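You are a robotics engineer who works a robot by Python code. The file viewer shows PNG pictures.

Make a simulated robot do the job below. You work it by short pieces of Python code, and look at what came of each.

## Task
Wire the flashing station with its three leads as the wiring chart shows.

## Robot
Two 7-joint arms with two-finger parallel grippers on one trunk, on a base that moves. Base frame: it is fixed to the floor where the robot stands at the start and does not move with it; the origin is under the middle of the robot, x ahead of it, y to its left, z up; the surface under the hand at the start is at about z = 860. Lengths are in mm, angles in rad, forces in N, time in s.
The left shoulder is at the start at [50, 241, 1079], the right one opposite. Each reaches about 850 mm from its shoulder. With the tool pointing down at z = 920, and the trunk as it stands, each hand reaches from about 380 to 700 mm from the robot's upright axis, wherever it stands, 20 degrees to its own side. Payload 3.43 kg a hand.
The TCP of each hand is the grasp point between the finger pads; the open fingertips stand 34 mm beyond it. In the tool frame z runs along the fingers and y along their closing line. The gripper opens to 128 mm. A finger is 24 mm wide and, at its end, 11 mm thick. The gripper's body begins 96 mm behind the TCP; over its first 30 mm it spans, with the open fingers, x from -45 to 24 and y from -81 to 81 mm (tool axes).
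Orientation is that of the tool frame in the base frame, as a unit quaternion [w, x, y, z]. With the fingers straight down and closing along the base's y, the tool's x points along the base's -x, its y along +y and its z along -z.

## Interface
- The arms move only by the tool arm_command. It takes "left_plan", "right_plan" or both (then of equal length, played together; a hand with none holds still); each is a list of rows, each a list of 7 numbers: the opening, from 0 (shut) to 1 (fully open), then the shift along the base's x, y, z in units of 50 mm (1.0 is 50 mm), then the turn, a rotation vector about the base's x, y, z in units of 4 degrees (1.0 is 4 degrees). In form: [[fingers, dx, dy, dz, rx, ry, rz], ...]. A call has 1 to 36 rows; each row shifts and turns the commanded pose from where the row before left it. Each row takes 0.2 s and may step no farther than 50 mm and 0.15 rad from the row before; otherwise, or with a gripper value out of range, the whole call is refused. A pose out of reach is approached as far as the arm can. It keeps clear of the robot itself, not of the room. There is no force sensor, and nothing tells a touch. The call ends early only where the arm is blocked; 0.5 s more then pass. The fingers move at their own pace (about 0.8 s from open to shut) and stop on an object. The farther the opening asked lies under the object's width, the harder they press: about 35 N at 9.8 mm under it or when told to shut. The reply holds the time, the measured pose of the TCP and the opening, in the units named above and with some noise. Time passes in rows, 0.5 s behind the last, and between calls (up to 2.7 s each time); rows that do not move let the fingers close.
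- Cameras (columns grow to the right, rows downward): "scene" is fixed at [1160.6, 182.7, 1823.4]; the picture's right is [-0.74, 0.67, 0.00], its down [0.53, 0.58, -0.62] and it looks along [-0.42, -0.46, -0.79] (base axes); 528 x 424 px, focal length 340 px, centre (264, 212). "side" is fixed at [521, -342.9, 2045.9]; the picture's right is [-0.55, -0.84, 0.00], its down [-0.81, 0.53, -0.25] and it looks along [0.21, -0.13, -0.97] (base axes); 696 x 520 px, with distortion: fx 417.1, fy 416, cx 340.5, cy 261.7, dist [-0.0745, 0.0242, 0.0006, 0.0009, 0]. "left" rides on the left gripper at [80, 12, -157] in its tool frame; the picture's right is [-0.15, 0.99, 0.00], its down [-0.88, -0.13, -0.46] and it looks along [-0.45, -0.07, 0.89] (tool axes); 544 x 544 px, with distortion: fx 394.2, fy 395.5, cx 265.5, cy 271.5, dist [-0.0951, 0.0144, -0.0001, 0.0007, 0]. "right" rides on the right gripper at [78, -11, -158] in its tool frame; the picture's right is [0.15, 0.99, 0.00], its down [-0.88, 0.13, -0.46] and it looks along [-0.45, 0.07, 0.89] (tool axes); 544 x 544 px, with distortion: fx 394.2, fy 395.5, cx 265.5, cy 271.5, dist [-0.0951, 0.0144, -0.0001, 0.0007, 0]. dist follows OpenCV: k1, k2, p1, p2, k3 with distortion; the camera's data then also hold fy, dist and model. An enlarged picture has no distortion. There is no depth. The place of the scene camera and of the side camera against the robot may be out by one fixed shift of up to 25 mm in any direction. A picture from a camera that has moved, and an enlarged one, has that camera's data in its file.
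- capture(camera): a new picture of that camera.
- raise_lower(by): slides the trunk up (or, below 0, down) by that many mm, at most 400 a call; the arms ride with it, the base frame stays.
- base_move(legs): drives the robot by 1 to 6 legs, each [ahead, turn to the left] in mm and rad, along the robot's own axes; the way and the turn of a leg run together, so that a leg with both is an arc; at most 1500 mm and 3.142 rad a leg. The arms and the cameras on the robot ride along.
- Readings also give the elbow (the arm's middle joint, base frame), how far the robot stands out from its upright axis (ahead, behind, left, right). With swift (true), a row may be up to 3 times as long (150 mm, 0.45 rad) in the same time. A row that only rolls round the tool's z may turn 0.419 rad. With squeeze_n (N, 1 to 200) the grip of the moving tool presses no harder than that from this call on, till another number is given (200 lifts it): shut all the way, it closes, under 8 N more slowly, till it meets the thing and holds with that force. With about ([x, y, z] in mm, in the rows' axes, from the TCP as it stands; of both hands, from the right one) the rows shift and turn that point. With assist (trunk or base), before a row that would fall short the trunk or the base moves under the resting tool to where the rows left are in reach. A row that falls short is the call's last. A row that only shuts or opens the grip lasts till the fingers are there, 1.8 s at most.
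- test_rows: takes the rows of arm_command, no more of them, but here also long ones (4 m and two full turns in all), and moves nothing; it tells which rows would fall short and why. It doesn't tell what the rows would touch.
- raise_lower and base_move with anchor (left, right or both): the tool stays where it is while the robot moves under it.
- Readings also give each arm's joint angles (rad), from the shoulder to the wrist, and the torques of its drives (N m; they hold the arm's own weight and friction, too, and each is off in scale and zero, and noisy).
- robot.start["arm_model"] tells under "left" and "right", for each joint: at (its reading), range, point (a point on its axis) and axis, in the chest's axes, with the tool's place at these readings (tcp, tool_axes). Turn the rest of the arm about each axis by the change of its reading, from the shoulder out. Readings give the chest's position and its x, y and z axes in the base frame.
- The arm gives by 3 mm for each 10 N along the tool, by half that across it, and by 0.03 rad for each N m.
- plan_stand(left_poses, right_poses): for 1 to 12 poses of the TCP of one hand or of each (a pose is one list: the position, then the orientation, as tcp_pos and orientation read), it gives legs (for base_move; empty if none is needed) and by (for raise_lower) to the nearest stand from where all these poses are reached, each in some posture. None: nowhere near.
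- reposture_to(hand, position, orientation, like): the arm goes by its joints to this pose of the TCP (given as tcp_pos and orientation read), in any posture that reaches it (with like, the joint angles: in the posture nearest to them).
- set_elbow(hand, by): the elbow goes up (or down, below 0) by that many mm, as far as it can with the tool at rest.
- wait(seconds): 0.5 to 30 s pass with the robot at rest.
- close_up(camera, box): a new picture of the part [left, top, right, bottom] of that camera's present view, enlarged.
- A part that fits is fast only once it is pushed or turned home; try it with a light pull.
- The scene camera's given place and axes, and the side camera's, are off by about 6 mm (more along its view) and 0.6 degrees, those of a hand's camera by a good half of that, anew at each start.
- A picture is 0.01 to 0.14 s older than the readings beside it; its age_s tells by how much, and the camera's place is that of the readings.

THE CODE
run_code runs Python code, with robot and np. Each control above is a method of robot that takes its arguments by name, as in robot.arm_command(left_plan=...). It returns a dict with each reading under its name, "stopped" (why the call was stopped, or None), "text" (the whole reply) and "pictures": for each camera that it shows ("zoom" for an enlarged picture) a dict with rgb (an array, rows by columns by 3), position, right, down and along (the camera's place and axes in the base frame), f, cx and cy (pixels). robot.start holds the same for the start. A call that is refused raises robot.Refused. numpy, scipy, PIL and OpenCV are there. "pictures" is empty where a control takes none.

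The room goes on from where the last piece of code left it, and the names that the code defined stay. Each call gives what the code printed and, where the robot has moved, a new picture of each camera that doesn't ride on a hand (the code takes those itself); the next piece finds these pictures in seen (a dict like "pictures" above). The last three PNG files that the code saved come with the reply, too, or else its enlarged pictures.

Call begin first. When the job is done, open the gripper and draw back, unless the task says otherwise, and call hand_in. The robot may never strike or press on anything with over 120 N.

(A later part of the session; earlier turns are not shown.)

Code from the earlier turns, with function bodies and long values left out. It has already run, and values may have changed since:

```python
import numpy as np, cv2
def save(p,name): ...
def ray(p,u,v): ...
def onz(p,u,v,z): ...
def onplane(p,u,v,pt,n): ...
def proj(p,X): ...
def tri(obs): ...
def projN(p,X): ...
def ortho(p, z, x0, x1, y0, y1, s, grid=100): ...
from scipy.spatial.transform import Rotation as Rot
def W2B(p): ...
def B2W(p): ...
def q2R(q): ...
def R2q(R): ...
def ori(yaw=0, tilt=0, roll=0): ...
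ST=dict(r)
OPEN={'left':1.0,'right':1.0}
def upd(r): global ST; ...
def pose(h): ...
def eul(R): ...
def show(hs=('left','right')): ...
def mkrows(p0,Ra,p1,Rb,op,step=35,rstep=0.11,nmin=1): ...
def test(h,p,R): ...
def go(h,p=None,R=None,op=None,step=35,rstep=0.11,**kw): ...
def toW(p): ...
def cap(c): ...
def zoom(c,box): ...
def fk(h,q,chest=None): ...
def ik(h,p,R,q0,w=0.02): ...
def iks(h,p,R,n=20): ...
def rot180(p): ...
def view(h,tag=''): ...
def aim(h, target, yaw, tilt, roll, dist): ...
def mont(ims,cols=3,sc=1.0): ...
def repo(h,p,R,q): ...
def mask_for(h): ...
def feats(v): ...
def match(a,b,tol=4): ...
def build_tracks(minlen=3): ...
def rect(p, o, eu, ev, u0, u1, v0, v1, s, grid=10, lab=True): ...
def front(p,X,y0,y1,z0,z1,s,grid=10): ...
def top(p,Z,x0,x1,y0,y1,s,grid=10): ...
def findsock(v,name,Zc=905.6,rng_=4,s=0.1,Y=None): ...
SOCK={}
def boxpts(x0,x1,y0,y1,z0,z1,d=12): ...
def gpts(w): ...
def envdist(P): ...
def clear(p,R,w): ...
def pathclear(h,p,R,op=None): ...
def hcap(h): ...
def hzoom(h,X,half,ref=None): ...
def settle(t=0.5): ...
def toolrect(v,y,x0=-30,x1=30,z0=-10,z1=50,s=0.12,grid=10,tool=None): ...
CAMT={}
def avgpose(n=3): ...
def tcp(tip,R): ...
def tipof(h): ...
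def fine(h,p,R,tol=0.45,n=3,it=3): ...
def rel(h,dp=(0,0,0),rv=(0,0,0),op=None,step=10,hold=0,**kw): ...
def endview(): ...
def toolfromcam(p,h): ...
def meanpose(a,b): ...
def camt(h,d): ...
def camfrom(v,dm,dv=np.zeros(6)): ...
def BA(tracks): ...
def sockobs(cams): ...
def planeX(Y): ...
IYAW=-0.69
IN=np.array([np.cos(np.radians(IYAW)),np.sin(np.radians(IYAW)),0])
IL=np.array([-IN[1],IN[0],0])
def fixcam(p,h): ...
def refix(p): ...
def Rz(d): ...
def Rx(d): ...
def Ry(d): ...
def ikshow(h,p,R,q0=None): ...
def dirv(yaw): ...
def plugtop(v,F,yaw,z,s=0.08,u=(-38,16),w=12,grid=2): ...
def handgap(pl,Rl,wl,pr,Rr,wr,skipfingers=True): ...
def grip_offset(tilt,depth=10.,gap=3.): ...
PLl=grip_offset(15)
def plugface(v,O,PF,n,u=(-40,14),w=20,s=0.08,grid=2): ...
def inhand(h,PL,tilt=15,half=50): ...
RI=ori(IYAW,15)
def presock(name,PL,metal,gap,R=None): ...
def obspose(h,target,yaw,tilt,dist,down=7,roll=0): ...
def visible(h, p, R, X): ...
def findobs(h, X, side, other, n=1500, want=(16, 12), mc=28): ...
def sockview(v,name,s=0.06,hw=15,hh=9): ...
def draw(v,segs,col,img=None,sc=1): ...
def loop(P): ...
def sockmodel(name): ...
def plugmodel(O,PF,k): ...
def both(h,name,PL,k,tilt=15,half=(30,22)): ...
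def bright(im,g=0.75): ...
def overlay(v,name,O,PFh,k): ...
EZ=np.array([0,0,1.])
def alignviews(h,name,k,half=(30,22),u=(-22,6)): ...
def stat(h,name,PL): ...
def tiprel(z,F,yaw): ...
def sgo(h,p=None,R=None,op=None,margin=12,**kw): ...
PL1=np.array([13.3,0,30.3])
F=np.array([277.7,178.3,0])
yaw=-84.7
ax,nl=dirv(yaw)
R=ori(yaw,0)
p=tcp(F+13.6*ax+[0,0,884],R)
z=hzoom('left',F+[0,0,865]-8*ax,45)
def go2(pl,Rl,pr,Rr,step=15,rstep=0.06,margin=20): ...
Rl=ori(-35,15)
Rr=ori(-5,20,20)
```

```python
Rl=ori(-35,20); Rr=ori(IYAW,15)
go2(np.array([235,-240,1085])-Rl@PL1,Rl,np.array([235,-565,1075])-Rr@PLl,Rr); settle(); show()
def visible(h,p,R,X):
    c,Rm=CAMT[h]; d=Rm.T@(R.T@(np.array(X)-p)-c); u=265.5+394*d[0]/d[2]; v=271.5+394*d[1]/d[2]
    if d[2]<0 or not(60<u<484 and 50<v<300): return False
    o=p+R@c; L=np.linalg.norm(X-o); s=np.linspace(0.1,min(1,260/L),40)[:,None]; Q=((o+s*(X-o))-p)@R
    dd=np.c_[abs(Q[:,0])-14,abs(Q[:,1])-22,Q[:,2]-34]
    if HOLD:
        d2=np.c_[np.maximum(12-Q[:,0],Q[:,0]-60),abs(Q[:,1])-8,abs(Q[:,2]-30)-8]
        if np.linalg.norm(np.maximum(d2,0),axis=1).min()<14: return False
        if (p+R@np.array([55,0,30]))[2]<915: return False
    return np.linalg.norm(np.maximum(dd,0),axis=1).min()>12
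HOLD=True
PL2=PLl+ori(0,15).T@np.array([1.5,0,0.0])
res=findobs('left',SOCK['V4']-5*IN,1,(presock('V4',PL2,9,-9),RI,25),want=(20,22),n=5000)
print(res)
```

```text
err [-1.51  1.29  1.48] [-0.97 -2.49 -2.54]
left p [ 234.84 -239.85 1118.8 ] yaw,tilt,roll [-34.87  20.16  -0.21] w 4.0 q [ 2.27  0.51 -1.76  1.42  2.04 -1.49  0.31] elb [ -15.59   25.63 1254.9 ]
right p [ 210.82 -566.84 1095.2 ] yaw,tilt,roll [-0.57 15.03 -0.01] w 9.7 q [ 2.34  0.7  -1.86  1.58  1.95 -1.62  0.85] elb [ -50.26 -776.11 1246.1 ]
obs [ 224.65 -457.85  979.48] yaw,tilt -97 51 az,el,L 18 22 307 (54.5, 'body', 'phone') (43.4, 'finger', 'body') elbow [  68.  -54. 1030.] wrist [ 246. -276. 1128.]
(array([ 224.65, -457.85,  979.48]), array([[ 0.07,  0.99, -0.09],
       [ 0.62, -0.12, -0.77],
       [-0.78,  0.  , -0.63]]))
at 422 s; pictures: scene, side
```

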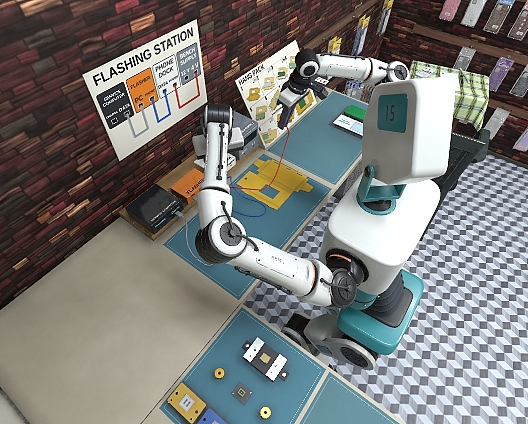

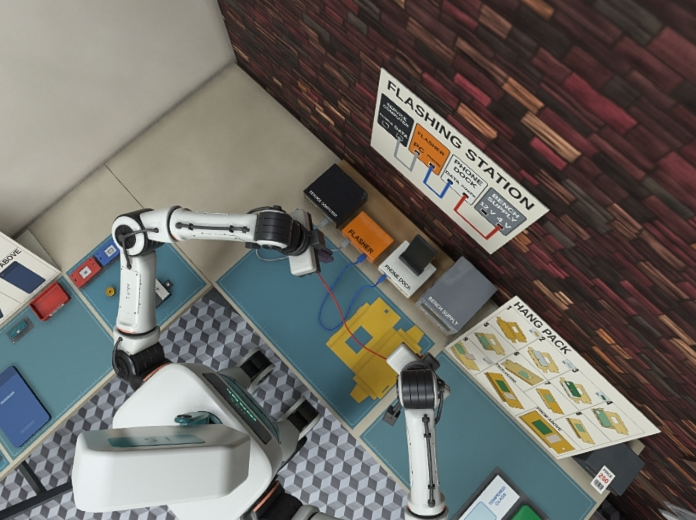

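```python
po,Ro=res
Rl=ori(-50,30)
go2(np.array([225,-350,1010])-Rl@PL1,Rl,presock('V4',PL2,9,30)+[0,0,12],RI,step=10); settle()
sgo('right',presock('V4',PL2,9,9),RI,step=8,margin=8); settle()
po2=po+[0,12,0]
print(handgap(po2,Ro,6,*pose('right'),12,False))
sgo('left',po2,Ro,step=10,rstep=0.06); settle(); show(); stat('right','V4',PL2)
def alignR(h,name,half=(26,22),u=(-22,6)):
    o='right' if h=='left' else 'left'; s=0.04
    za=hzoom(h,SOCK[name]-7*IN,half[0]); zb=hzoom(o,SOCK[name]-7*IN,half[1])
    A=rect(za,SOCK[name],-IL,IN,-11,11,u[0],u[1],s,0); B=rect(zb,SOCK[name],IN,EZ,u[0],u[1],-11,11,s,0)
    d=zb['position']-SOCK[name]; da=za['position']-SOCK[name]
    print('side view: apparent z per mm left',round(-(d@EZ)/(d@IL),2),'apparent a per mm left',round(-(d@IN)/(d@IL),2),'| own view: apparent a per mm up',round(-(da@IN)/(da@EZ),2))
    def gridit(im,u0,v1):
        im=bright(im); ov=im.copy()
        for g in range(-30,31):
            c=(255,255,0) if g%5==0 else (0,255,0); i=int(round((g-u0)/s)); j=int(round((v1-g)/s))
            cv2.line(ov,(i,0),(i,im.shape[0]),c,1); cv2.line(ov,(0,j),(im.shape[1],j),c,1)
        im=cv2.addWeighted(im,0.8,ov,0.2,0)
        for g in range(-30,31,2):
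            cv2.putText(im,str(g),(int((g-u0)/s)-5,10),0,0.35,(255,255,0),1); cv2.putText(im,str(g),(1,int((v1-g)/s)+4),0,0.35,(255,255,0),1)
        return im
    return mont([gridit(A,-11,u[1]),gridit(B,u[0],11)],2)
save(alignR('right','V4'),'a.png'); save(mont([rot180(hcap('left')),rot180(hcap('right'))],2),'b.png')
```

```text
err [ 2.34 -1.93  0.81] [2.12 0.66 2.88]
(39.2, 'finger', 'body')
left p [ 224.61 -444.99  979.2 ] yaw,tilt,roll [-96.4   51.12  -0.16] w 4.0 q [ 1.58  0.33 -1.43  1.32  2.15 -1.04 -0.82] elb [  67.43  -27.36 1084.9 ]
right p [ 304.57 -564.04  930.2 ] yaw,tilt,roll [-0.57 15.03 -0.01] w 9.7 q [ 2.    0.6  -2.    1.44  1.76 -1.27  0.79] elb [   7.52 -750.88 1184.3 ]
[-19.59   0.73   0.69] [-0.57 15.03 -0.01] [19.36, -1.54, 4.92, -1.83, -0.28, 0.14, 0.03] 9.7
side view: apparent z per mm left -0.41 apparent a per mm left 0.34 | own view: apparent a per mm up 1.02
at 432 s; pictures: scene, side, a.png, b.png
```

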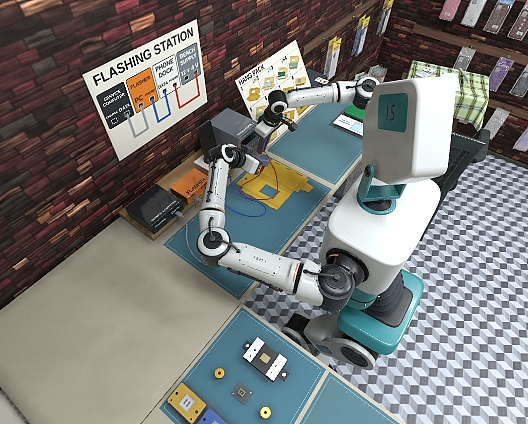

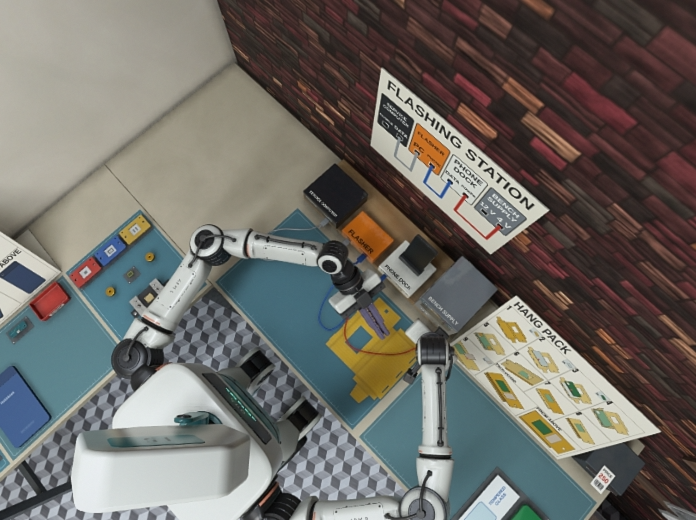

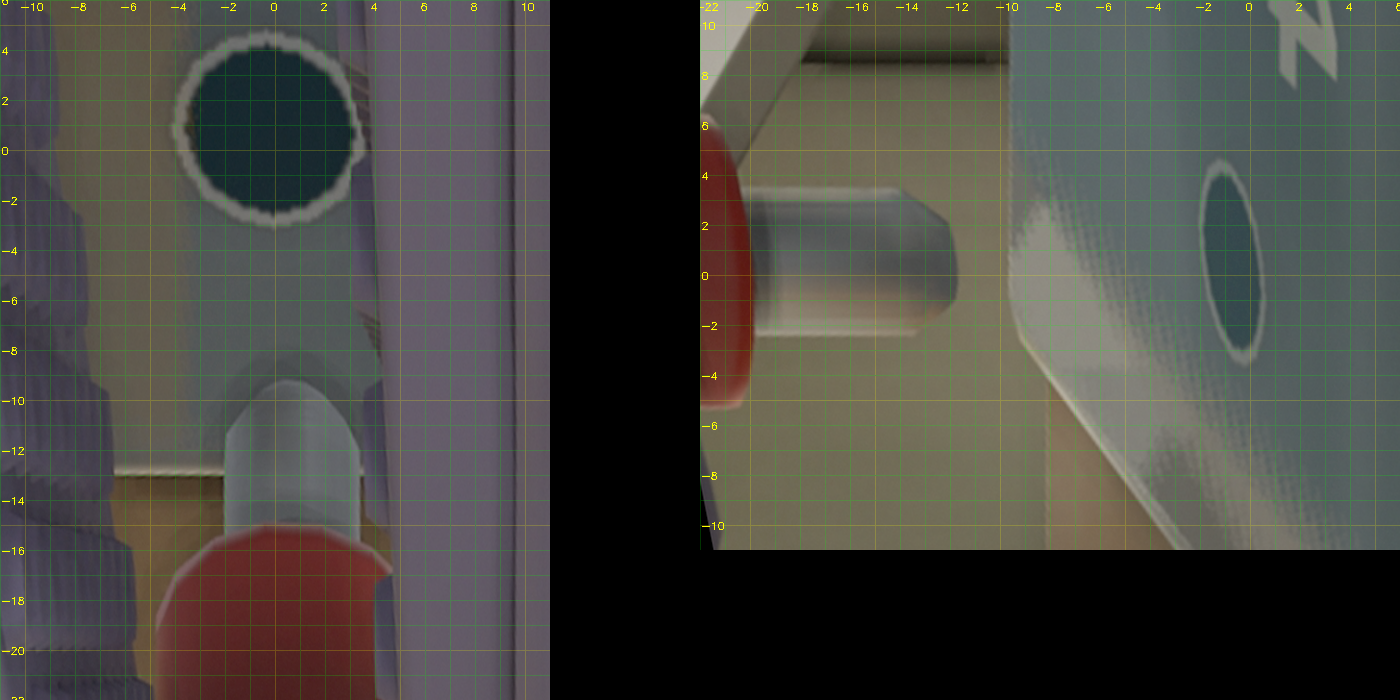

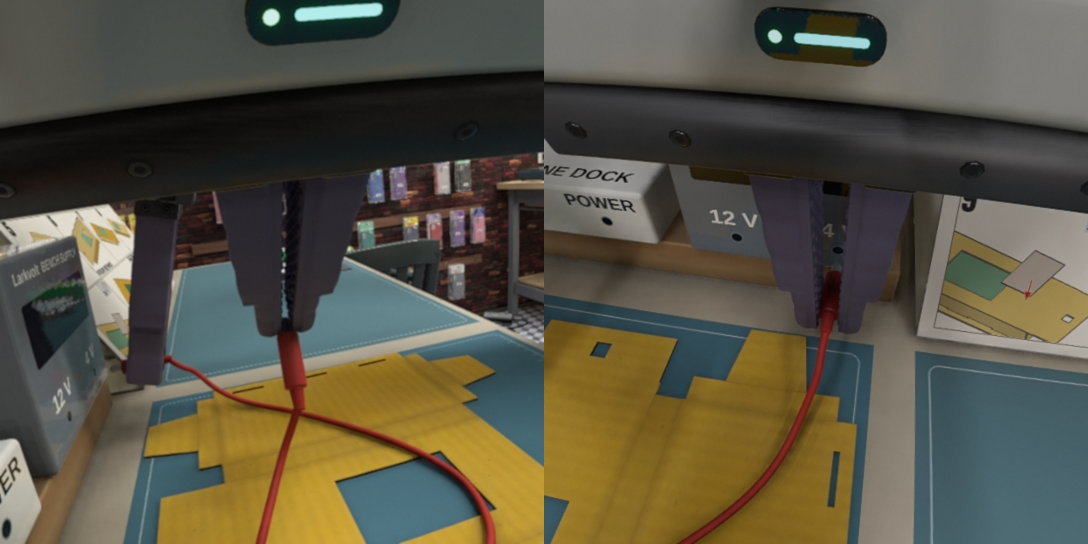

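```python
rel('right',0.9*IL+0.35*EZ+8.7*IN,step=1.8,hold=2); stat('right','V4',PL2)
save(alignR('right','V4'),'a.png')
```

```text
[-10.64   1.52  -0.41] [-0.57 15.03 -0.01] [19.87, -1.15, 4.86, -1.52, -0.36, 0.17, 0.09] 9.7
side view: apparent z per mm left -0.41 apparent a per mm left 0.34 | own view: apparent a per mm up 0.97
at 434 s; pictures: scene, side, a.png
```

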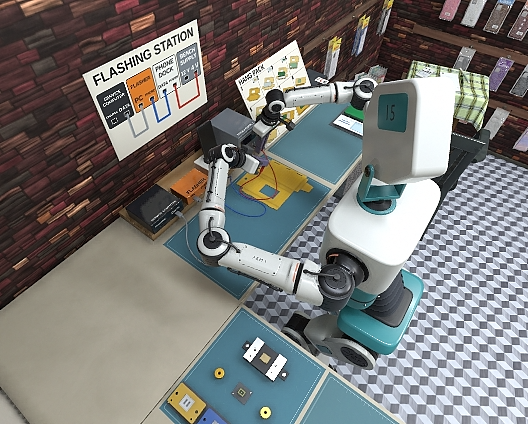

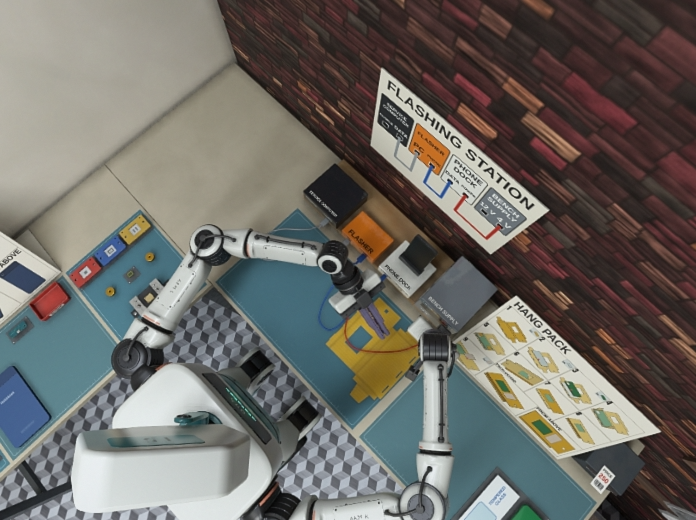

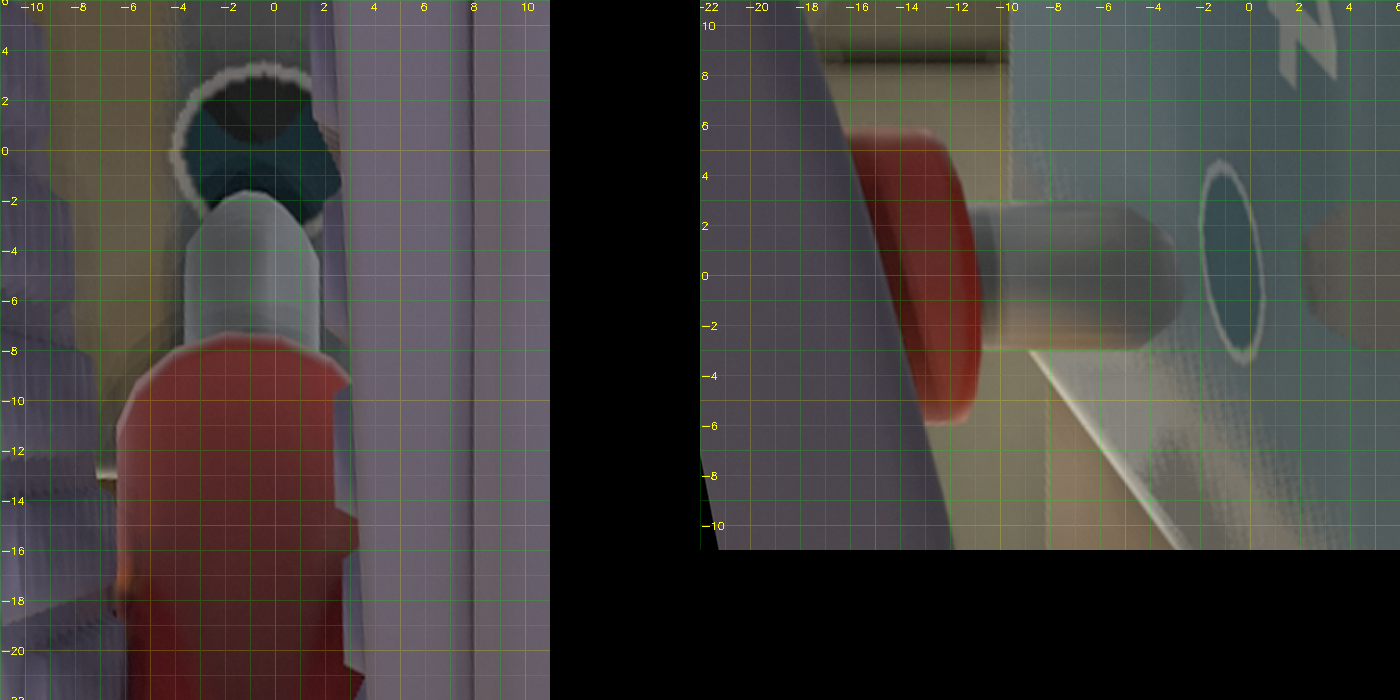

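```python
rel('right',-0.3*IL+0.35*EZ+1.5*IN,step=1.0)
rel('right',5*IN,step=1.0,hold=1); stat('right','V4',PL2); i1=alignR('right','V4')
rel('right',4*IN,step=1.0,hold=1); stat('right','V4',PL2)
save(np.vstack([i1,alignR('right','V4')]),'a.png')
```

```text
[-6.43  0.43  0.71] [-0.68 14.84 -0.14] [20.0, -2.39, 5.45, -2.56, -0.87, 0.68, 0.0] 9.7
side view: apparent z per mm left -0.41 apparent a per mm left 0.34 | own view: apparent a per mm up 0.92
[-4.79  1.08  0.66] [-0.61 14.26 -0.17] [20.74, -1.48, 5.49, -3.12, -1.91, 1.31, 0.05] 9.7
side view: apparent z per mm left -0.41 apparent a per mm left 0.35 | own view: apparent a per mm up 0.9
at 437 s; pictures: scene, side, a.png
```

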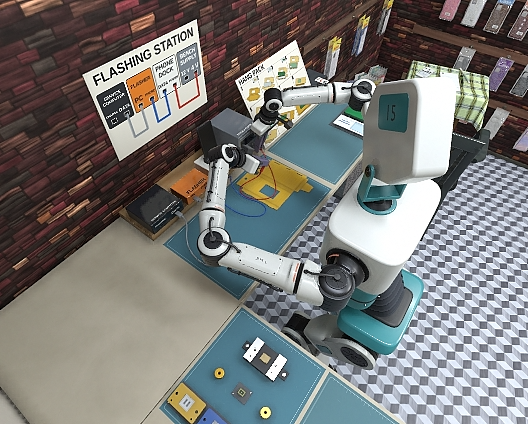

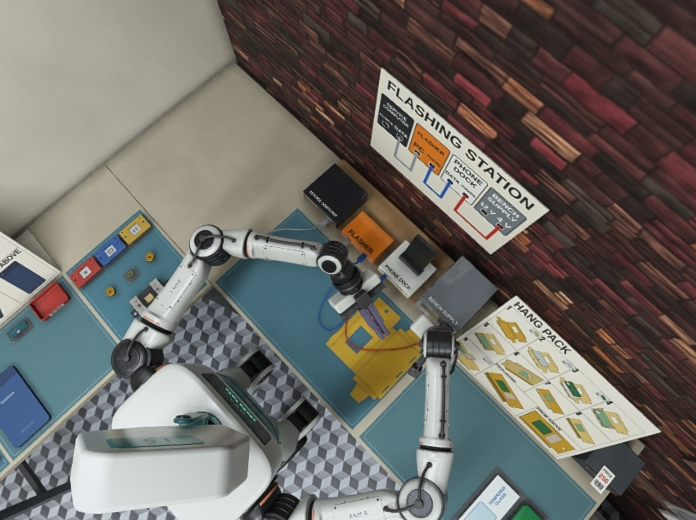

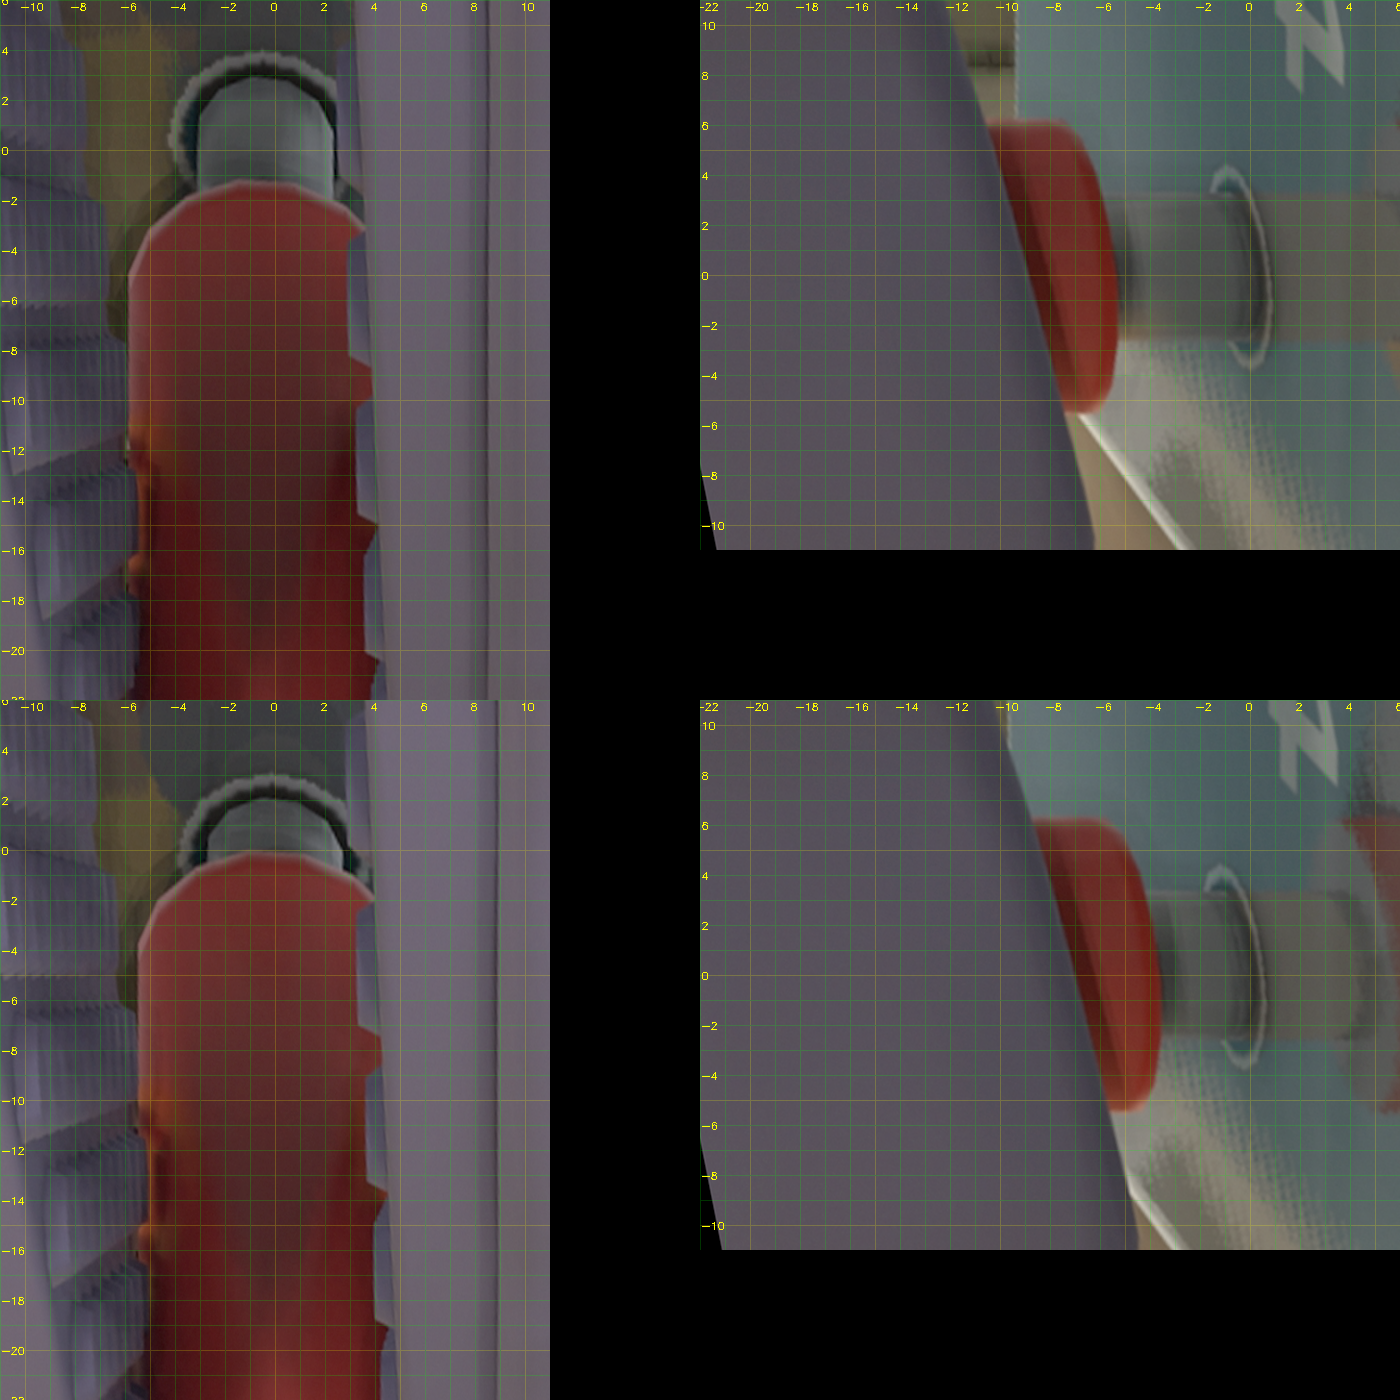

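```python
rel('right',4*IN,step=1.0,hold=1); stat('right','V4',PL2); i1=alignR('right','V4')
rel('right',3.5*IN,step=1.0,hold=1); stat('right','V4',PL2)
save(np.vstack([i1,alignR('right','V4')]),'a.png')
```

```text
[-1.18  0.43 -0.27] [-0.61 14.42 -0.19] [19.91, -2.24, 4.97, -2.79, -1.71, 1.43, 0.05] 9.7
side view: apparent z per mm left -0.41 apparent a per mm left 0.35 | own view: apparent a per mm up 0.88
[1.05 0.63 0.66] [-0.54 14.26 -0.34] [21.34, -0.92, 5.05, -3.74, -2.74, 1.9, 0.03] 9.7
side view: apparent z per mm left -0.41 apparent a per mm left 0.35 | own view: apparent a per mm up 0.86
at 439 s; pictures: scene, side, a.png
```

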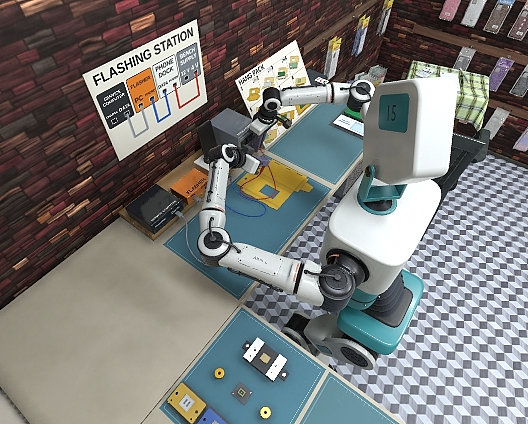

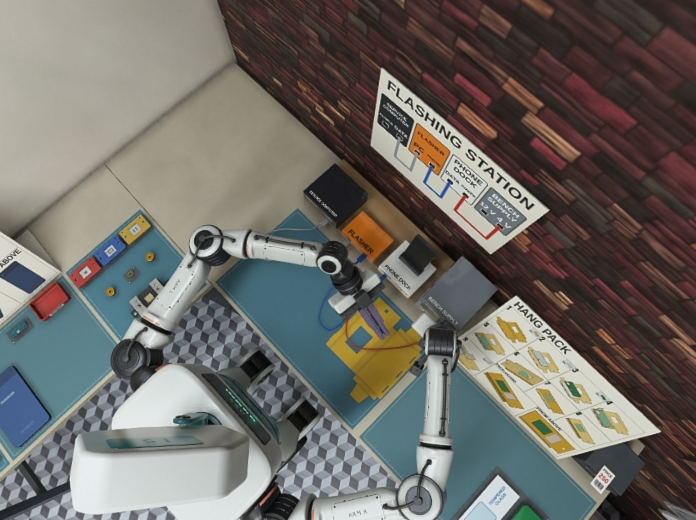

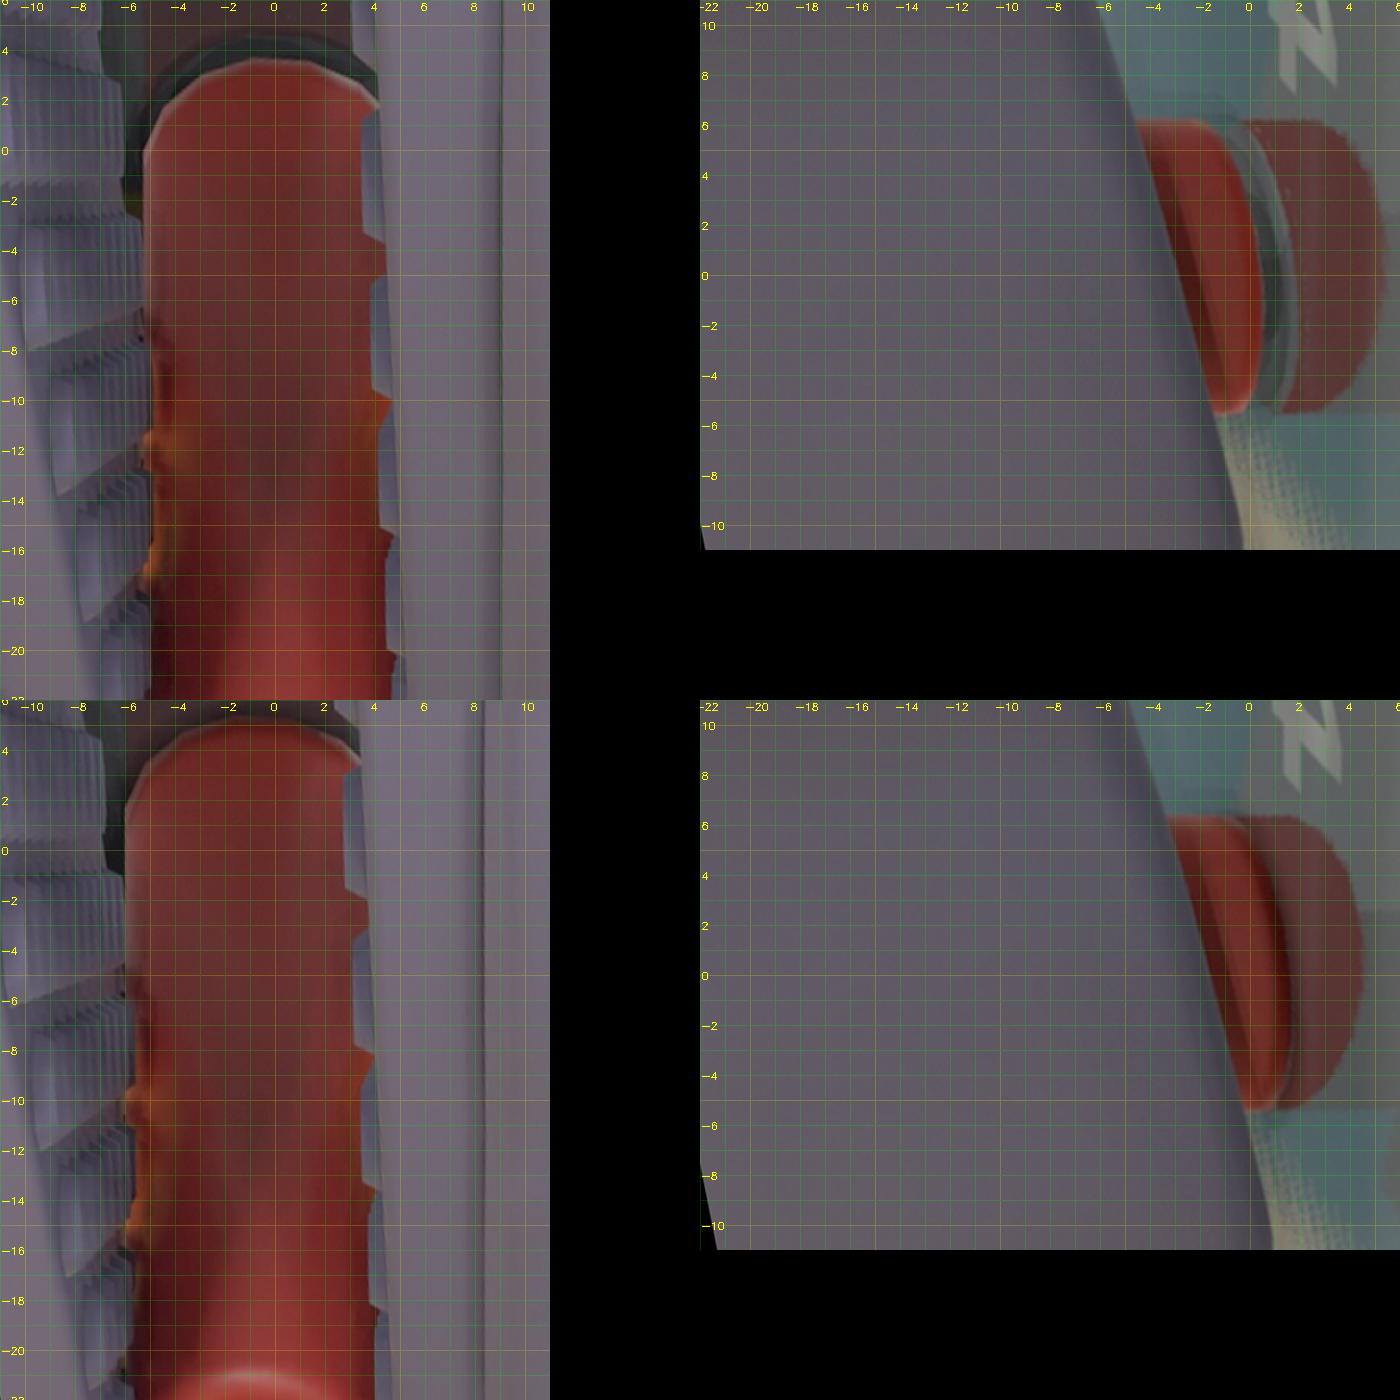

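```python
rel('right',1*IN,step=1.0,hold=1); stat('right','V4',PL2)
rel('right',-6.5*IN,step=1.5,hold=1); stat('right','V4',PL2)
rel('right',-2.2*IN,step=1.0,hold=1); stat('right','V4',PL2); i1=alignR('right','V4')
rel('right',2.4*IN,step=1.0,hold=1); stat('right','V4',PL2); rel('right',op=0.17,hold=2)
rel('right',-3*IN,step=3); rel('right',-45*RI[:,2],step=9)
zb=hzoom('left',SOCK['V4']-15*IN,40)
save(i1,'a.png'); save(bright(rot180(zb)),'b.png')
HY=-8; HP=np.array([240,-410,985.]); PF=Rz(HY)@Rx(45)
R1_=Rz(HY)@Rx(-45)@ori(0,0); R2_=PF@ori(0,15); p1_=HP-R1_@PL1; p2_=HP-R2_@PLl
print(handgap(p1_,R1_,6,p2_,R2_,30)); ikshow('left',p1_,R1_); ikshow('right',p2_,R2_); print(pathclear('right',p2_-120*R2_[:,2],R2_))
```

```text
[1.04 0.54 0.76] [-0.79 14.25 -0.31] [21.43, -1.71, 5.26, -4.07, -2.98, 2.21, 0.04] 9.7
[1.03 0.61 0.68] [-0.68 15.   -0.15] [19.29, -1.19, 4.68, -2.23, -0.75, 0.58, -0.03] 9.7
[1.03 0.62 0.68] [-0.61 15.24 -0.27] [19.3, -2.82, 4.85, -1.24, 0.41, 0.04, 0.03] 9.7
side view: apparent z per mm left -0.41 apparent a per mm left 0.34 | own view: apparent a per mm up 0.89
[1.09 0.7  0.72] [-0.61 15.08 -0.25] [20.29, -2.46, 5.31, -1.58, -0.17, 0.52, 0.03] 9.7
(61.4, 'body', 'body')
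   left [ 1.52  0.29 -1.13  1.14  1.94 -1.41  0.72] err 0.0 margin 0.59 elbow [  68.  -37. 1072.] wrist [ 279. -225. 1173.] (41.1, 'body', 'phone')
   right [ 1.44  0.86 -1.13  1.95  1.61 -1.1   1.32] err 0.0 margin 0.57 elbow [ -20. -812. 1059.] wrist [ 132. -574. 1162.] (96.8, 'finger', 'table')
(25.8, 'finger', 'sup')
at 446 s; pictures: scene, side, a.png, b.png
```

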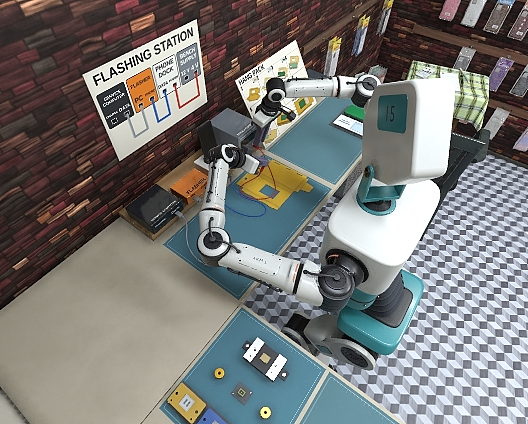

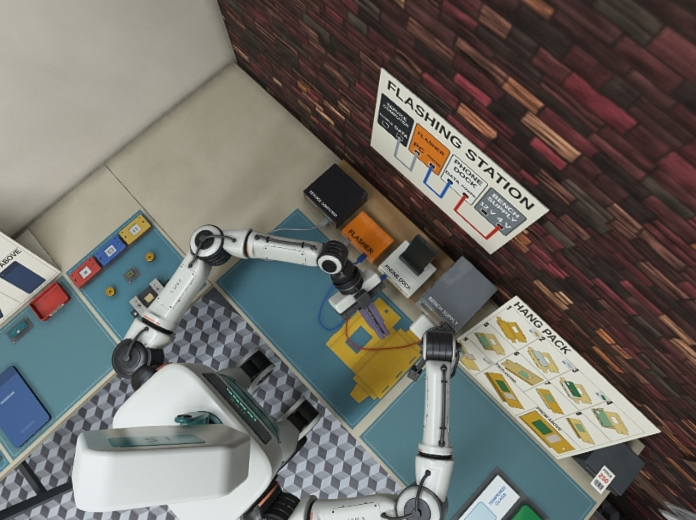

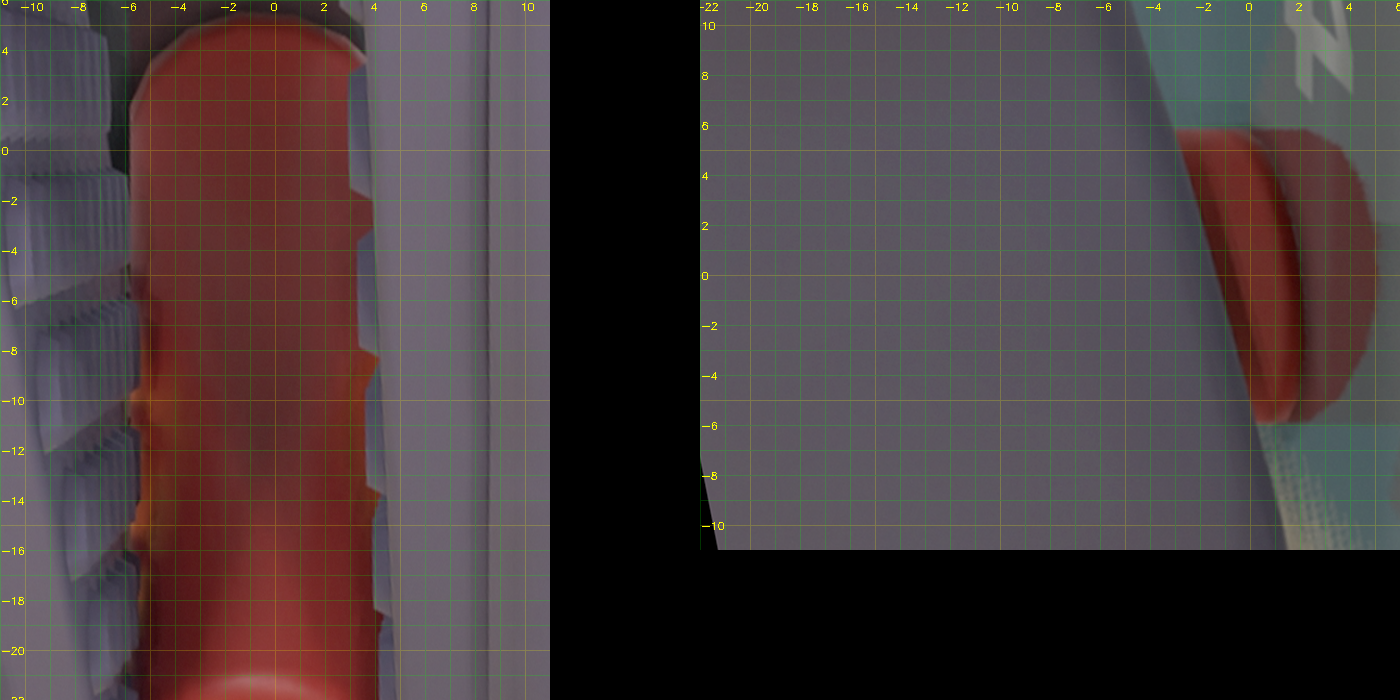

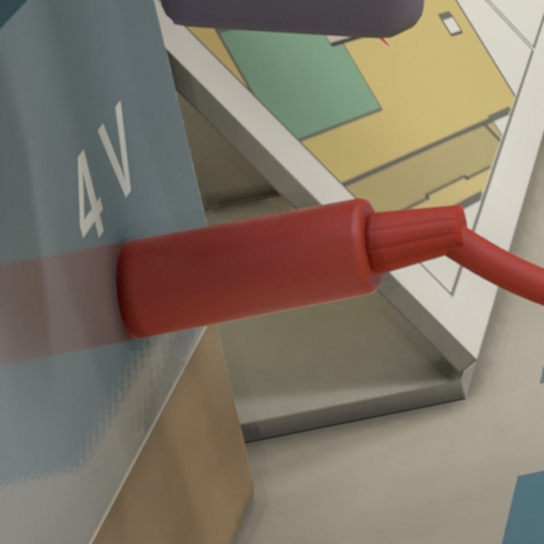

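```python
HP=np.array([228,-405,985.]); p1_=HP-R1_@PL1; p2_=HP-R2_@PLl
print(pathclear('left',p1_,R1_))
sgo('left',p1_,R1_,step=10,rstep=0.06,margin=25); settle()
sgo('right',[215,-590,1050],ori(-5,15,15),op=0.27)
sgo('right',p2_-120*R2_[:,2],R2_)
sgo('right',p2_-35*R2_[:,2],R2_,step=15); settle(); show()
z=hzoom('right',HP-10*PF[:,0],55); t,R=z['tool']; O=t+35*R[:,2]+R@PLl
print('by left',PF.T@(pose('left')[0]+pose('left')[1]@PL1-O))
save(mont([plugface(z,O,PF,0),rot180(hcap('right'))],2),'a.png')
```

```text
(33.9, 'body', 'phone')
left p [ 244.62 -385.83 1007.5 ] yaw,tilt,roll [ -7.9    0.14 -45.11] w 4.0 q [ 1.83  0.38 -1.69  1.22  2.44 -1.15  0.58] elb [  54.03  -12.3  1148.2 ]
right p [ 190.35 -442.23 1026.9 ] yaw,tilt,roll [-7.88 14.97 44.81] w 34.8 q [ 2.11  0.98 -1.84  2.01  1.99 -0.8   1.22] elb [ -67.09 -835.21 1171.9 ]
by left [ 0.67  1.14 -2.48]
at 457 s; pictures: scene, side, a.png
```

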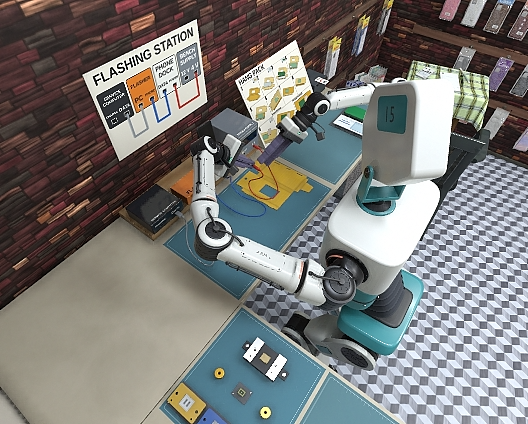

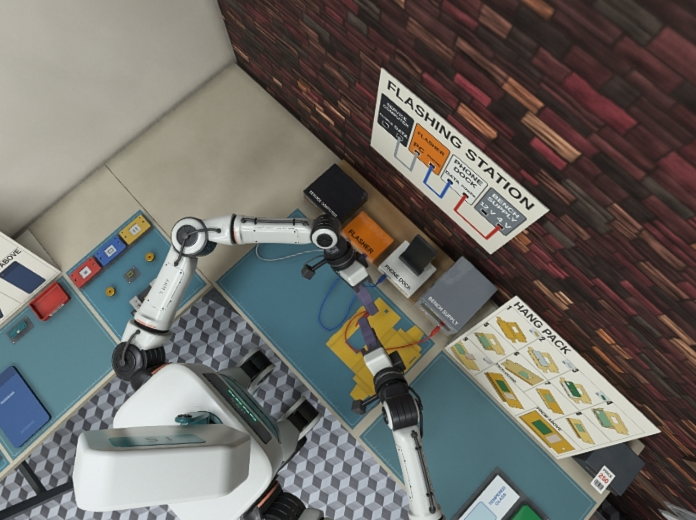

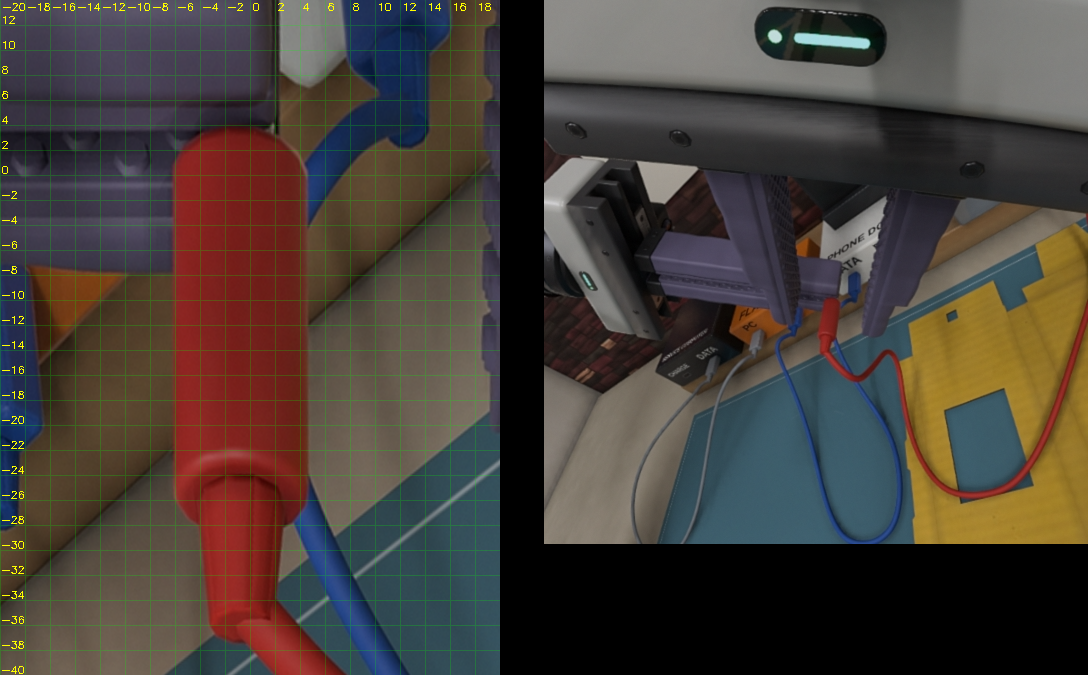

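```python
rel('right',35*R2_[:,2]+PF@np.array([-0.3,0.8,-2.0]),step=7,op=0.19,hold=1)
z,O,PFh=inhand('right',PLl); print('by left',PF.T@(pose('left')[0]+pose('left')[1]@PL1-O))
save(mont([plugface(z,O,PFh,0),rot180(z),rot180(hzoom('left',HP-15*PF[:,0],60))],3),'a.png')
```

```text
by left [1.58 1.09 0.53]
at 458 s; pictures: scene, side, a.png
```

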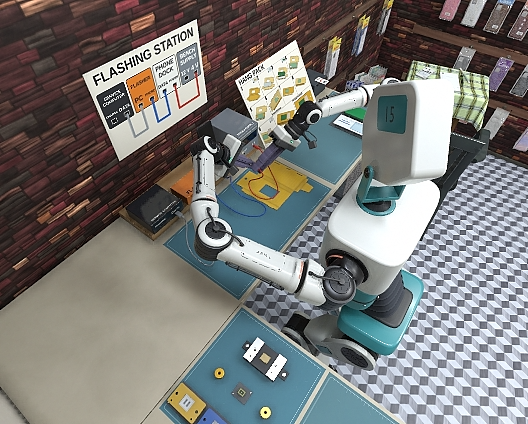

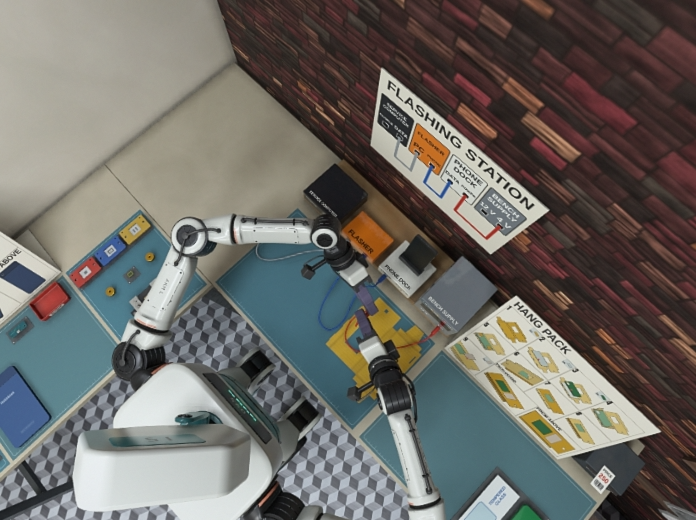

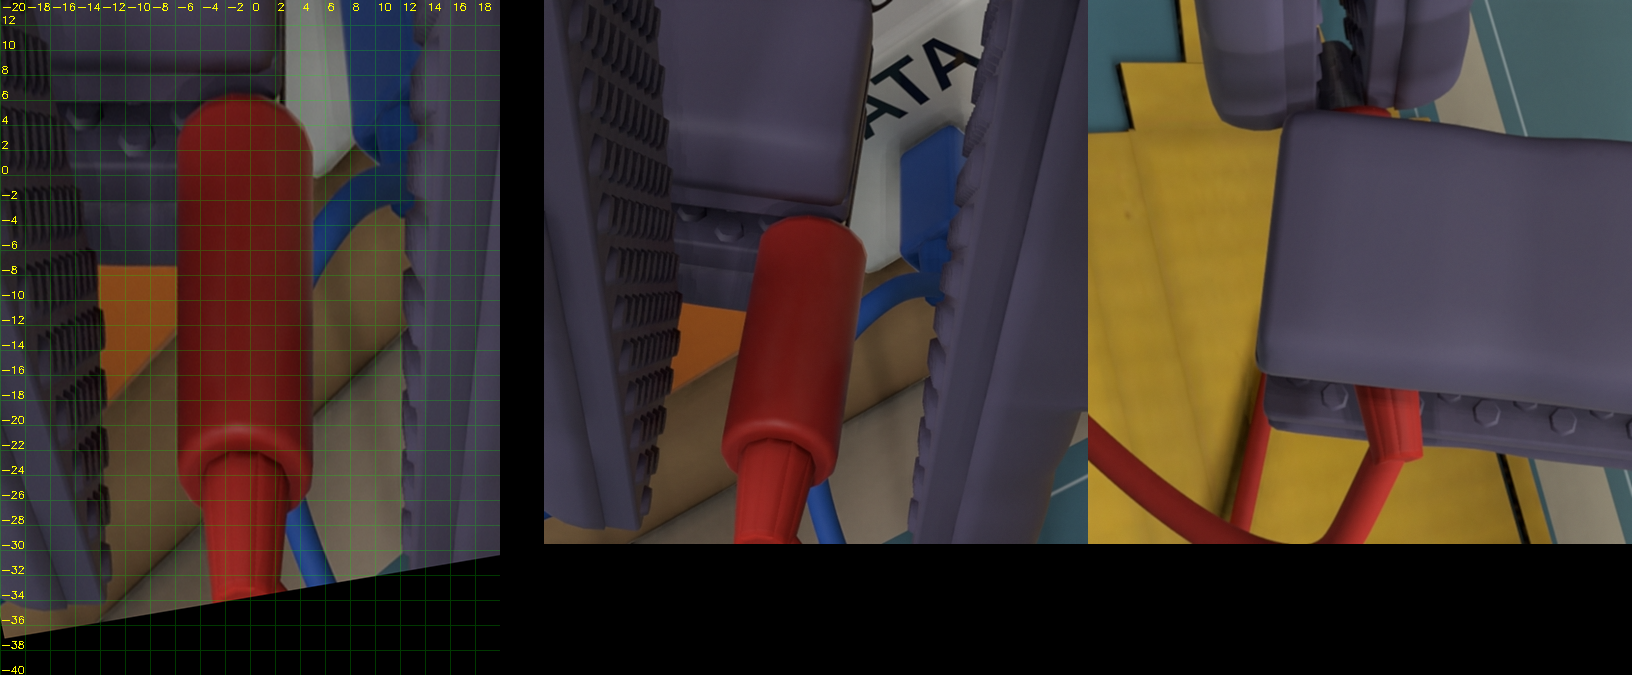

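```python
rel('right',PF@np.array([0.4,0.3,0]),hold=1); rel('right',op=0.075,hold=2); rel('right',op=0.0,hold=2); print(ST['right_gripper_width'])
assert 8<ST['right_gripper_width']<11.5
rel('left',op=0.2,hold=2); rel('left',-50*R1_[:,2]+6*PF[:,0],step=10)
z,O,PFh=inhand('right',PLl); i1=plugface(z,O,PFh,0)
sgo('left',[205,-210,1070],ori(-45,25),op=0.0)
PL2=PLl+ori(0,15).T@np.array([1.5,0,0.3])
sgo('right',presock('POWER',PL2,9,40)+[0,0,20],RI,step=10,rstep=0.06); settle()
HOLD=False
vis0=visible
def visible(h,p,R,X):
    return (p+34*R[:,2])[2]>965 and (p+R@np.array([100,0,-150]))[2]>975 and vis0(h,p,R,X)
po,Ro=findobs('left',SOCK['POWER']-5*IN,1,(presock('POWER',PL2,9,5),RI,25),want=(18,22),n=5000)
show(); print(pathclear('left',po,Ro))
save(mont([i1,zoom('side',[290,230,490,430])['rgb']],2),'a.png')
```

```text
9.6
obs [ 329.06 -287.24  991.23] yaw,tilt -60 56 az,el,L 17 21 321 (31.3, 'finger', 'fl') (45.9, 'finger', 'body') elbow [  19.   60. 1009.] wrist [ 232. -118. 1124.]
left p [ 205.14 -210.36 1069.3 ] yaw,tilt,roll [-45.26  24.63  -0.01] w 0.0 q [ 2.2   0.76 -1.74  1.74  1.98 -1.35  0.2 ] elb [ -39.62   90.1  1215.7 ]
right p [ 277.78 -421.76  950.3 ] yaw,tilt,roll [-0.71 15.04  0.18] w 9.6 q [ 2.08  0.27 -2.01  1.4   1.88 -1.25  1.04] elb [  32.74 -655.52 1217.8 ]
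(31.3, 'finger', 'fl')
at 470 s; pictures: scene, side, a.png
```

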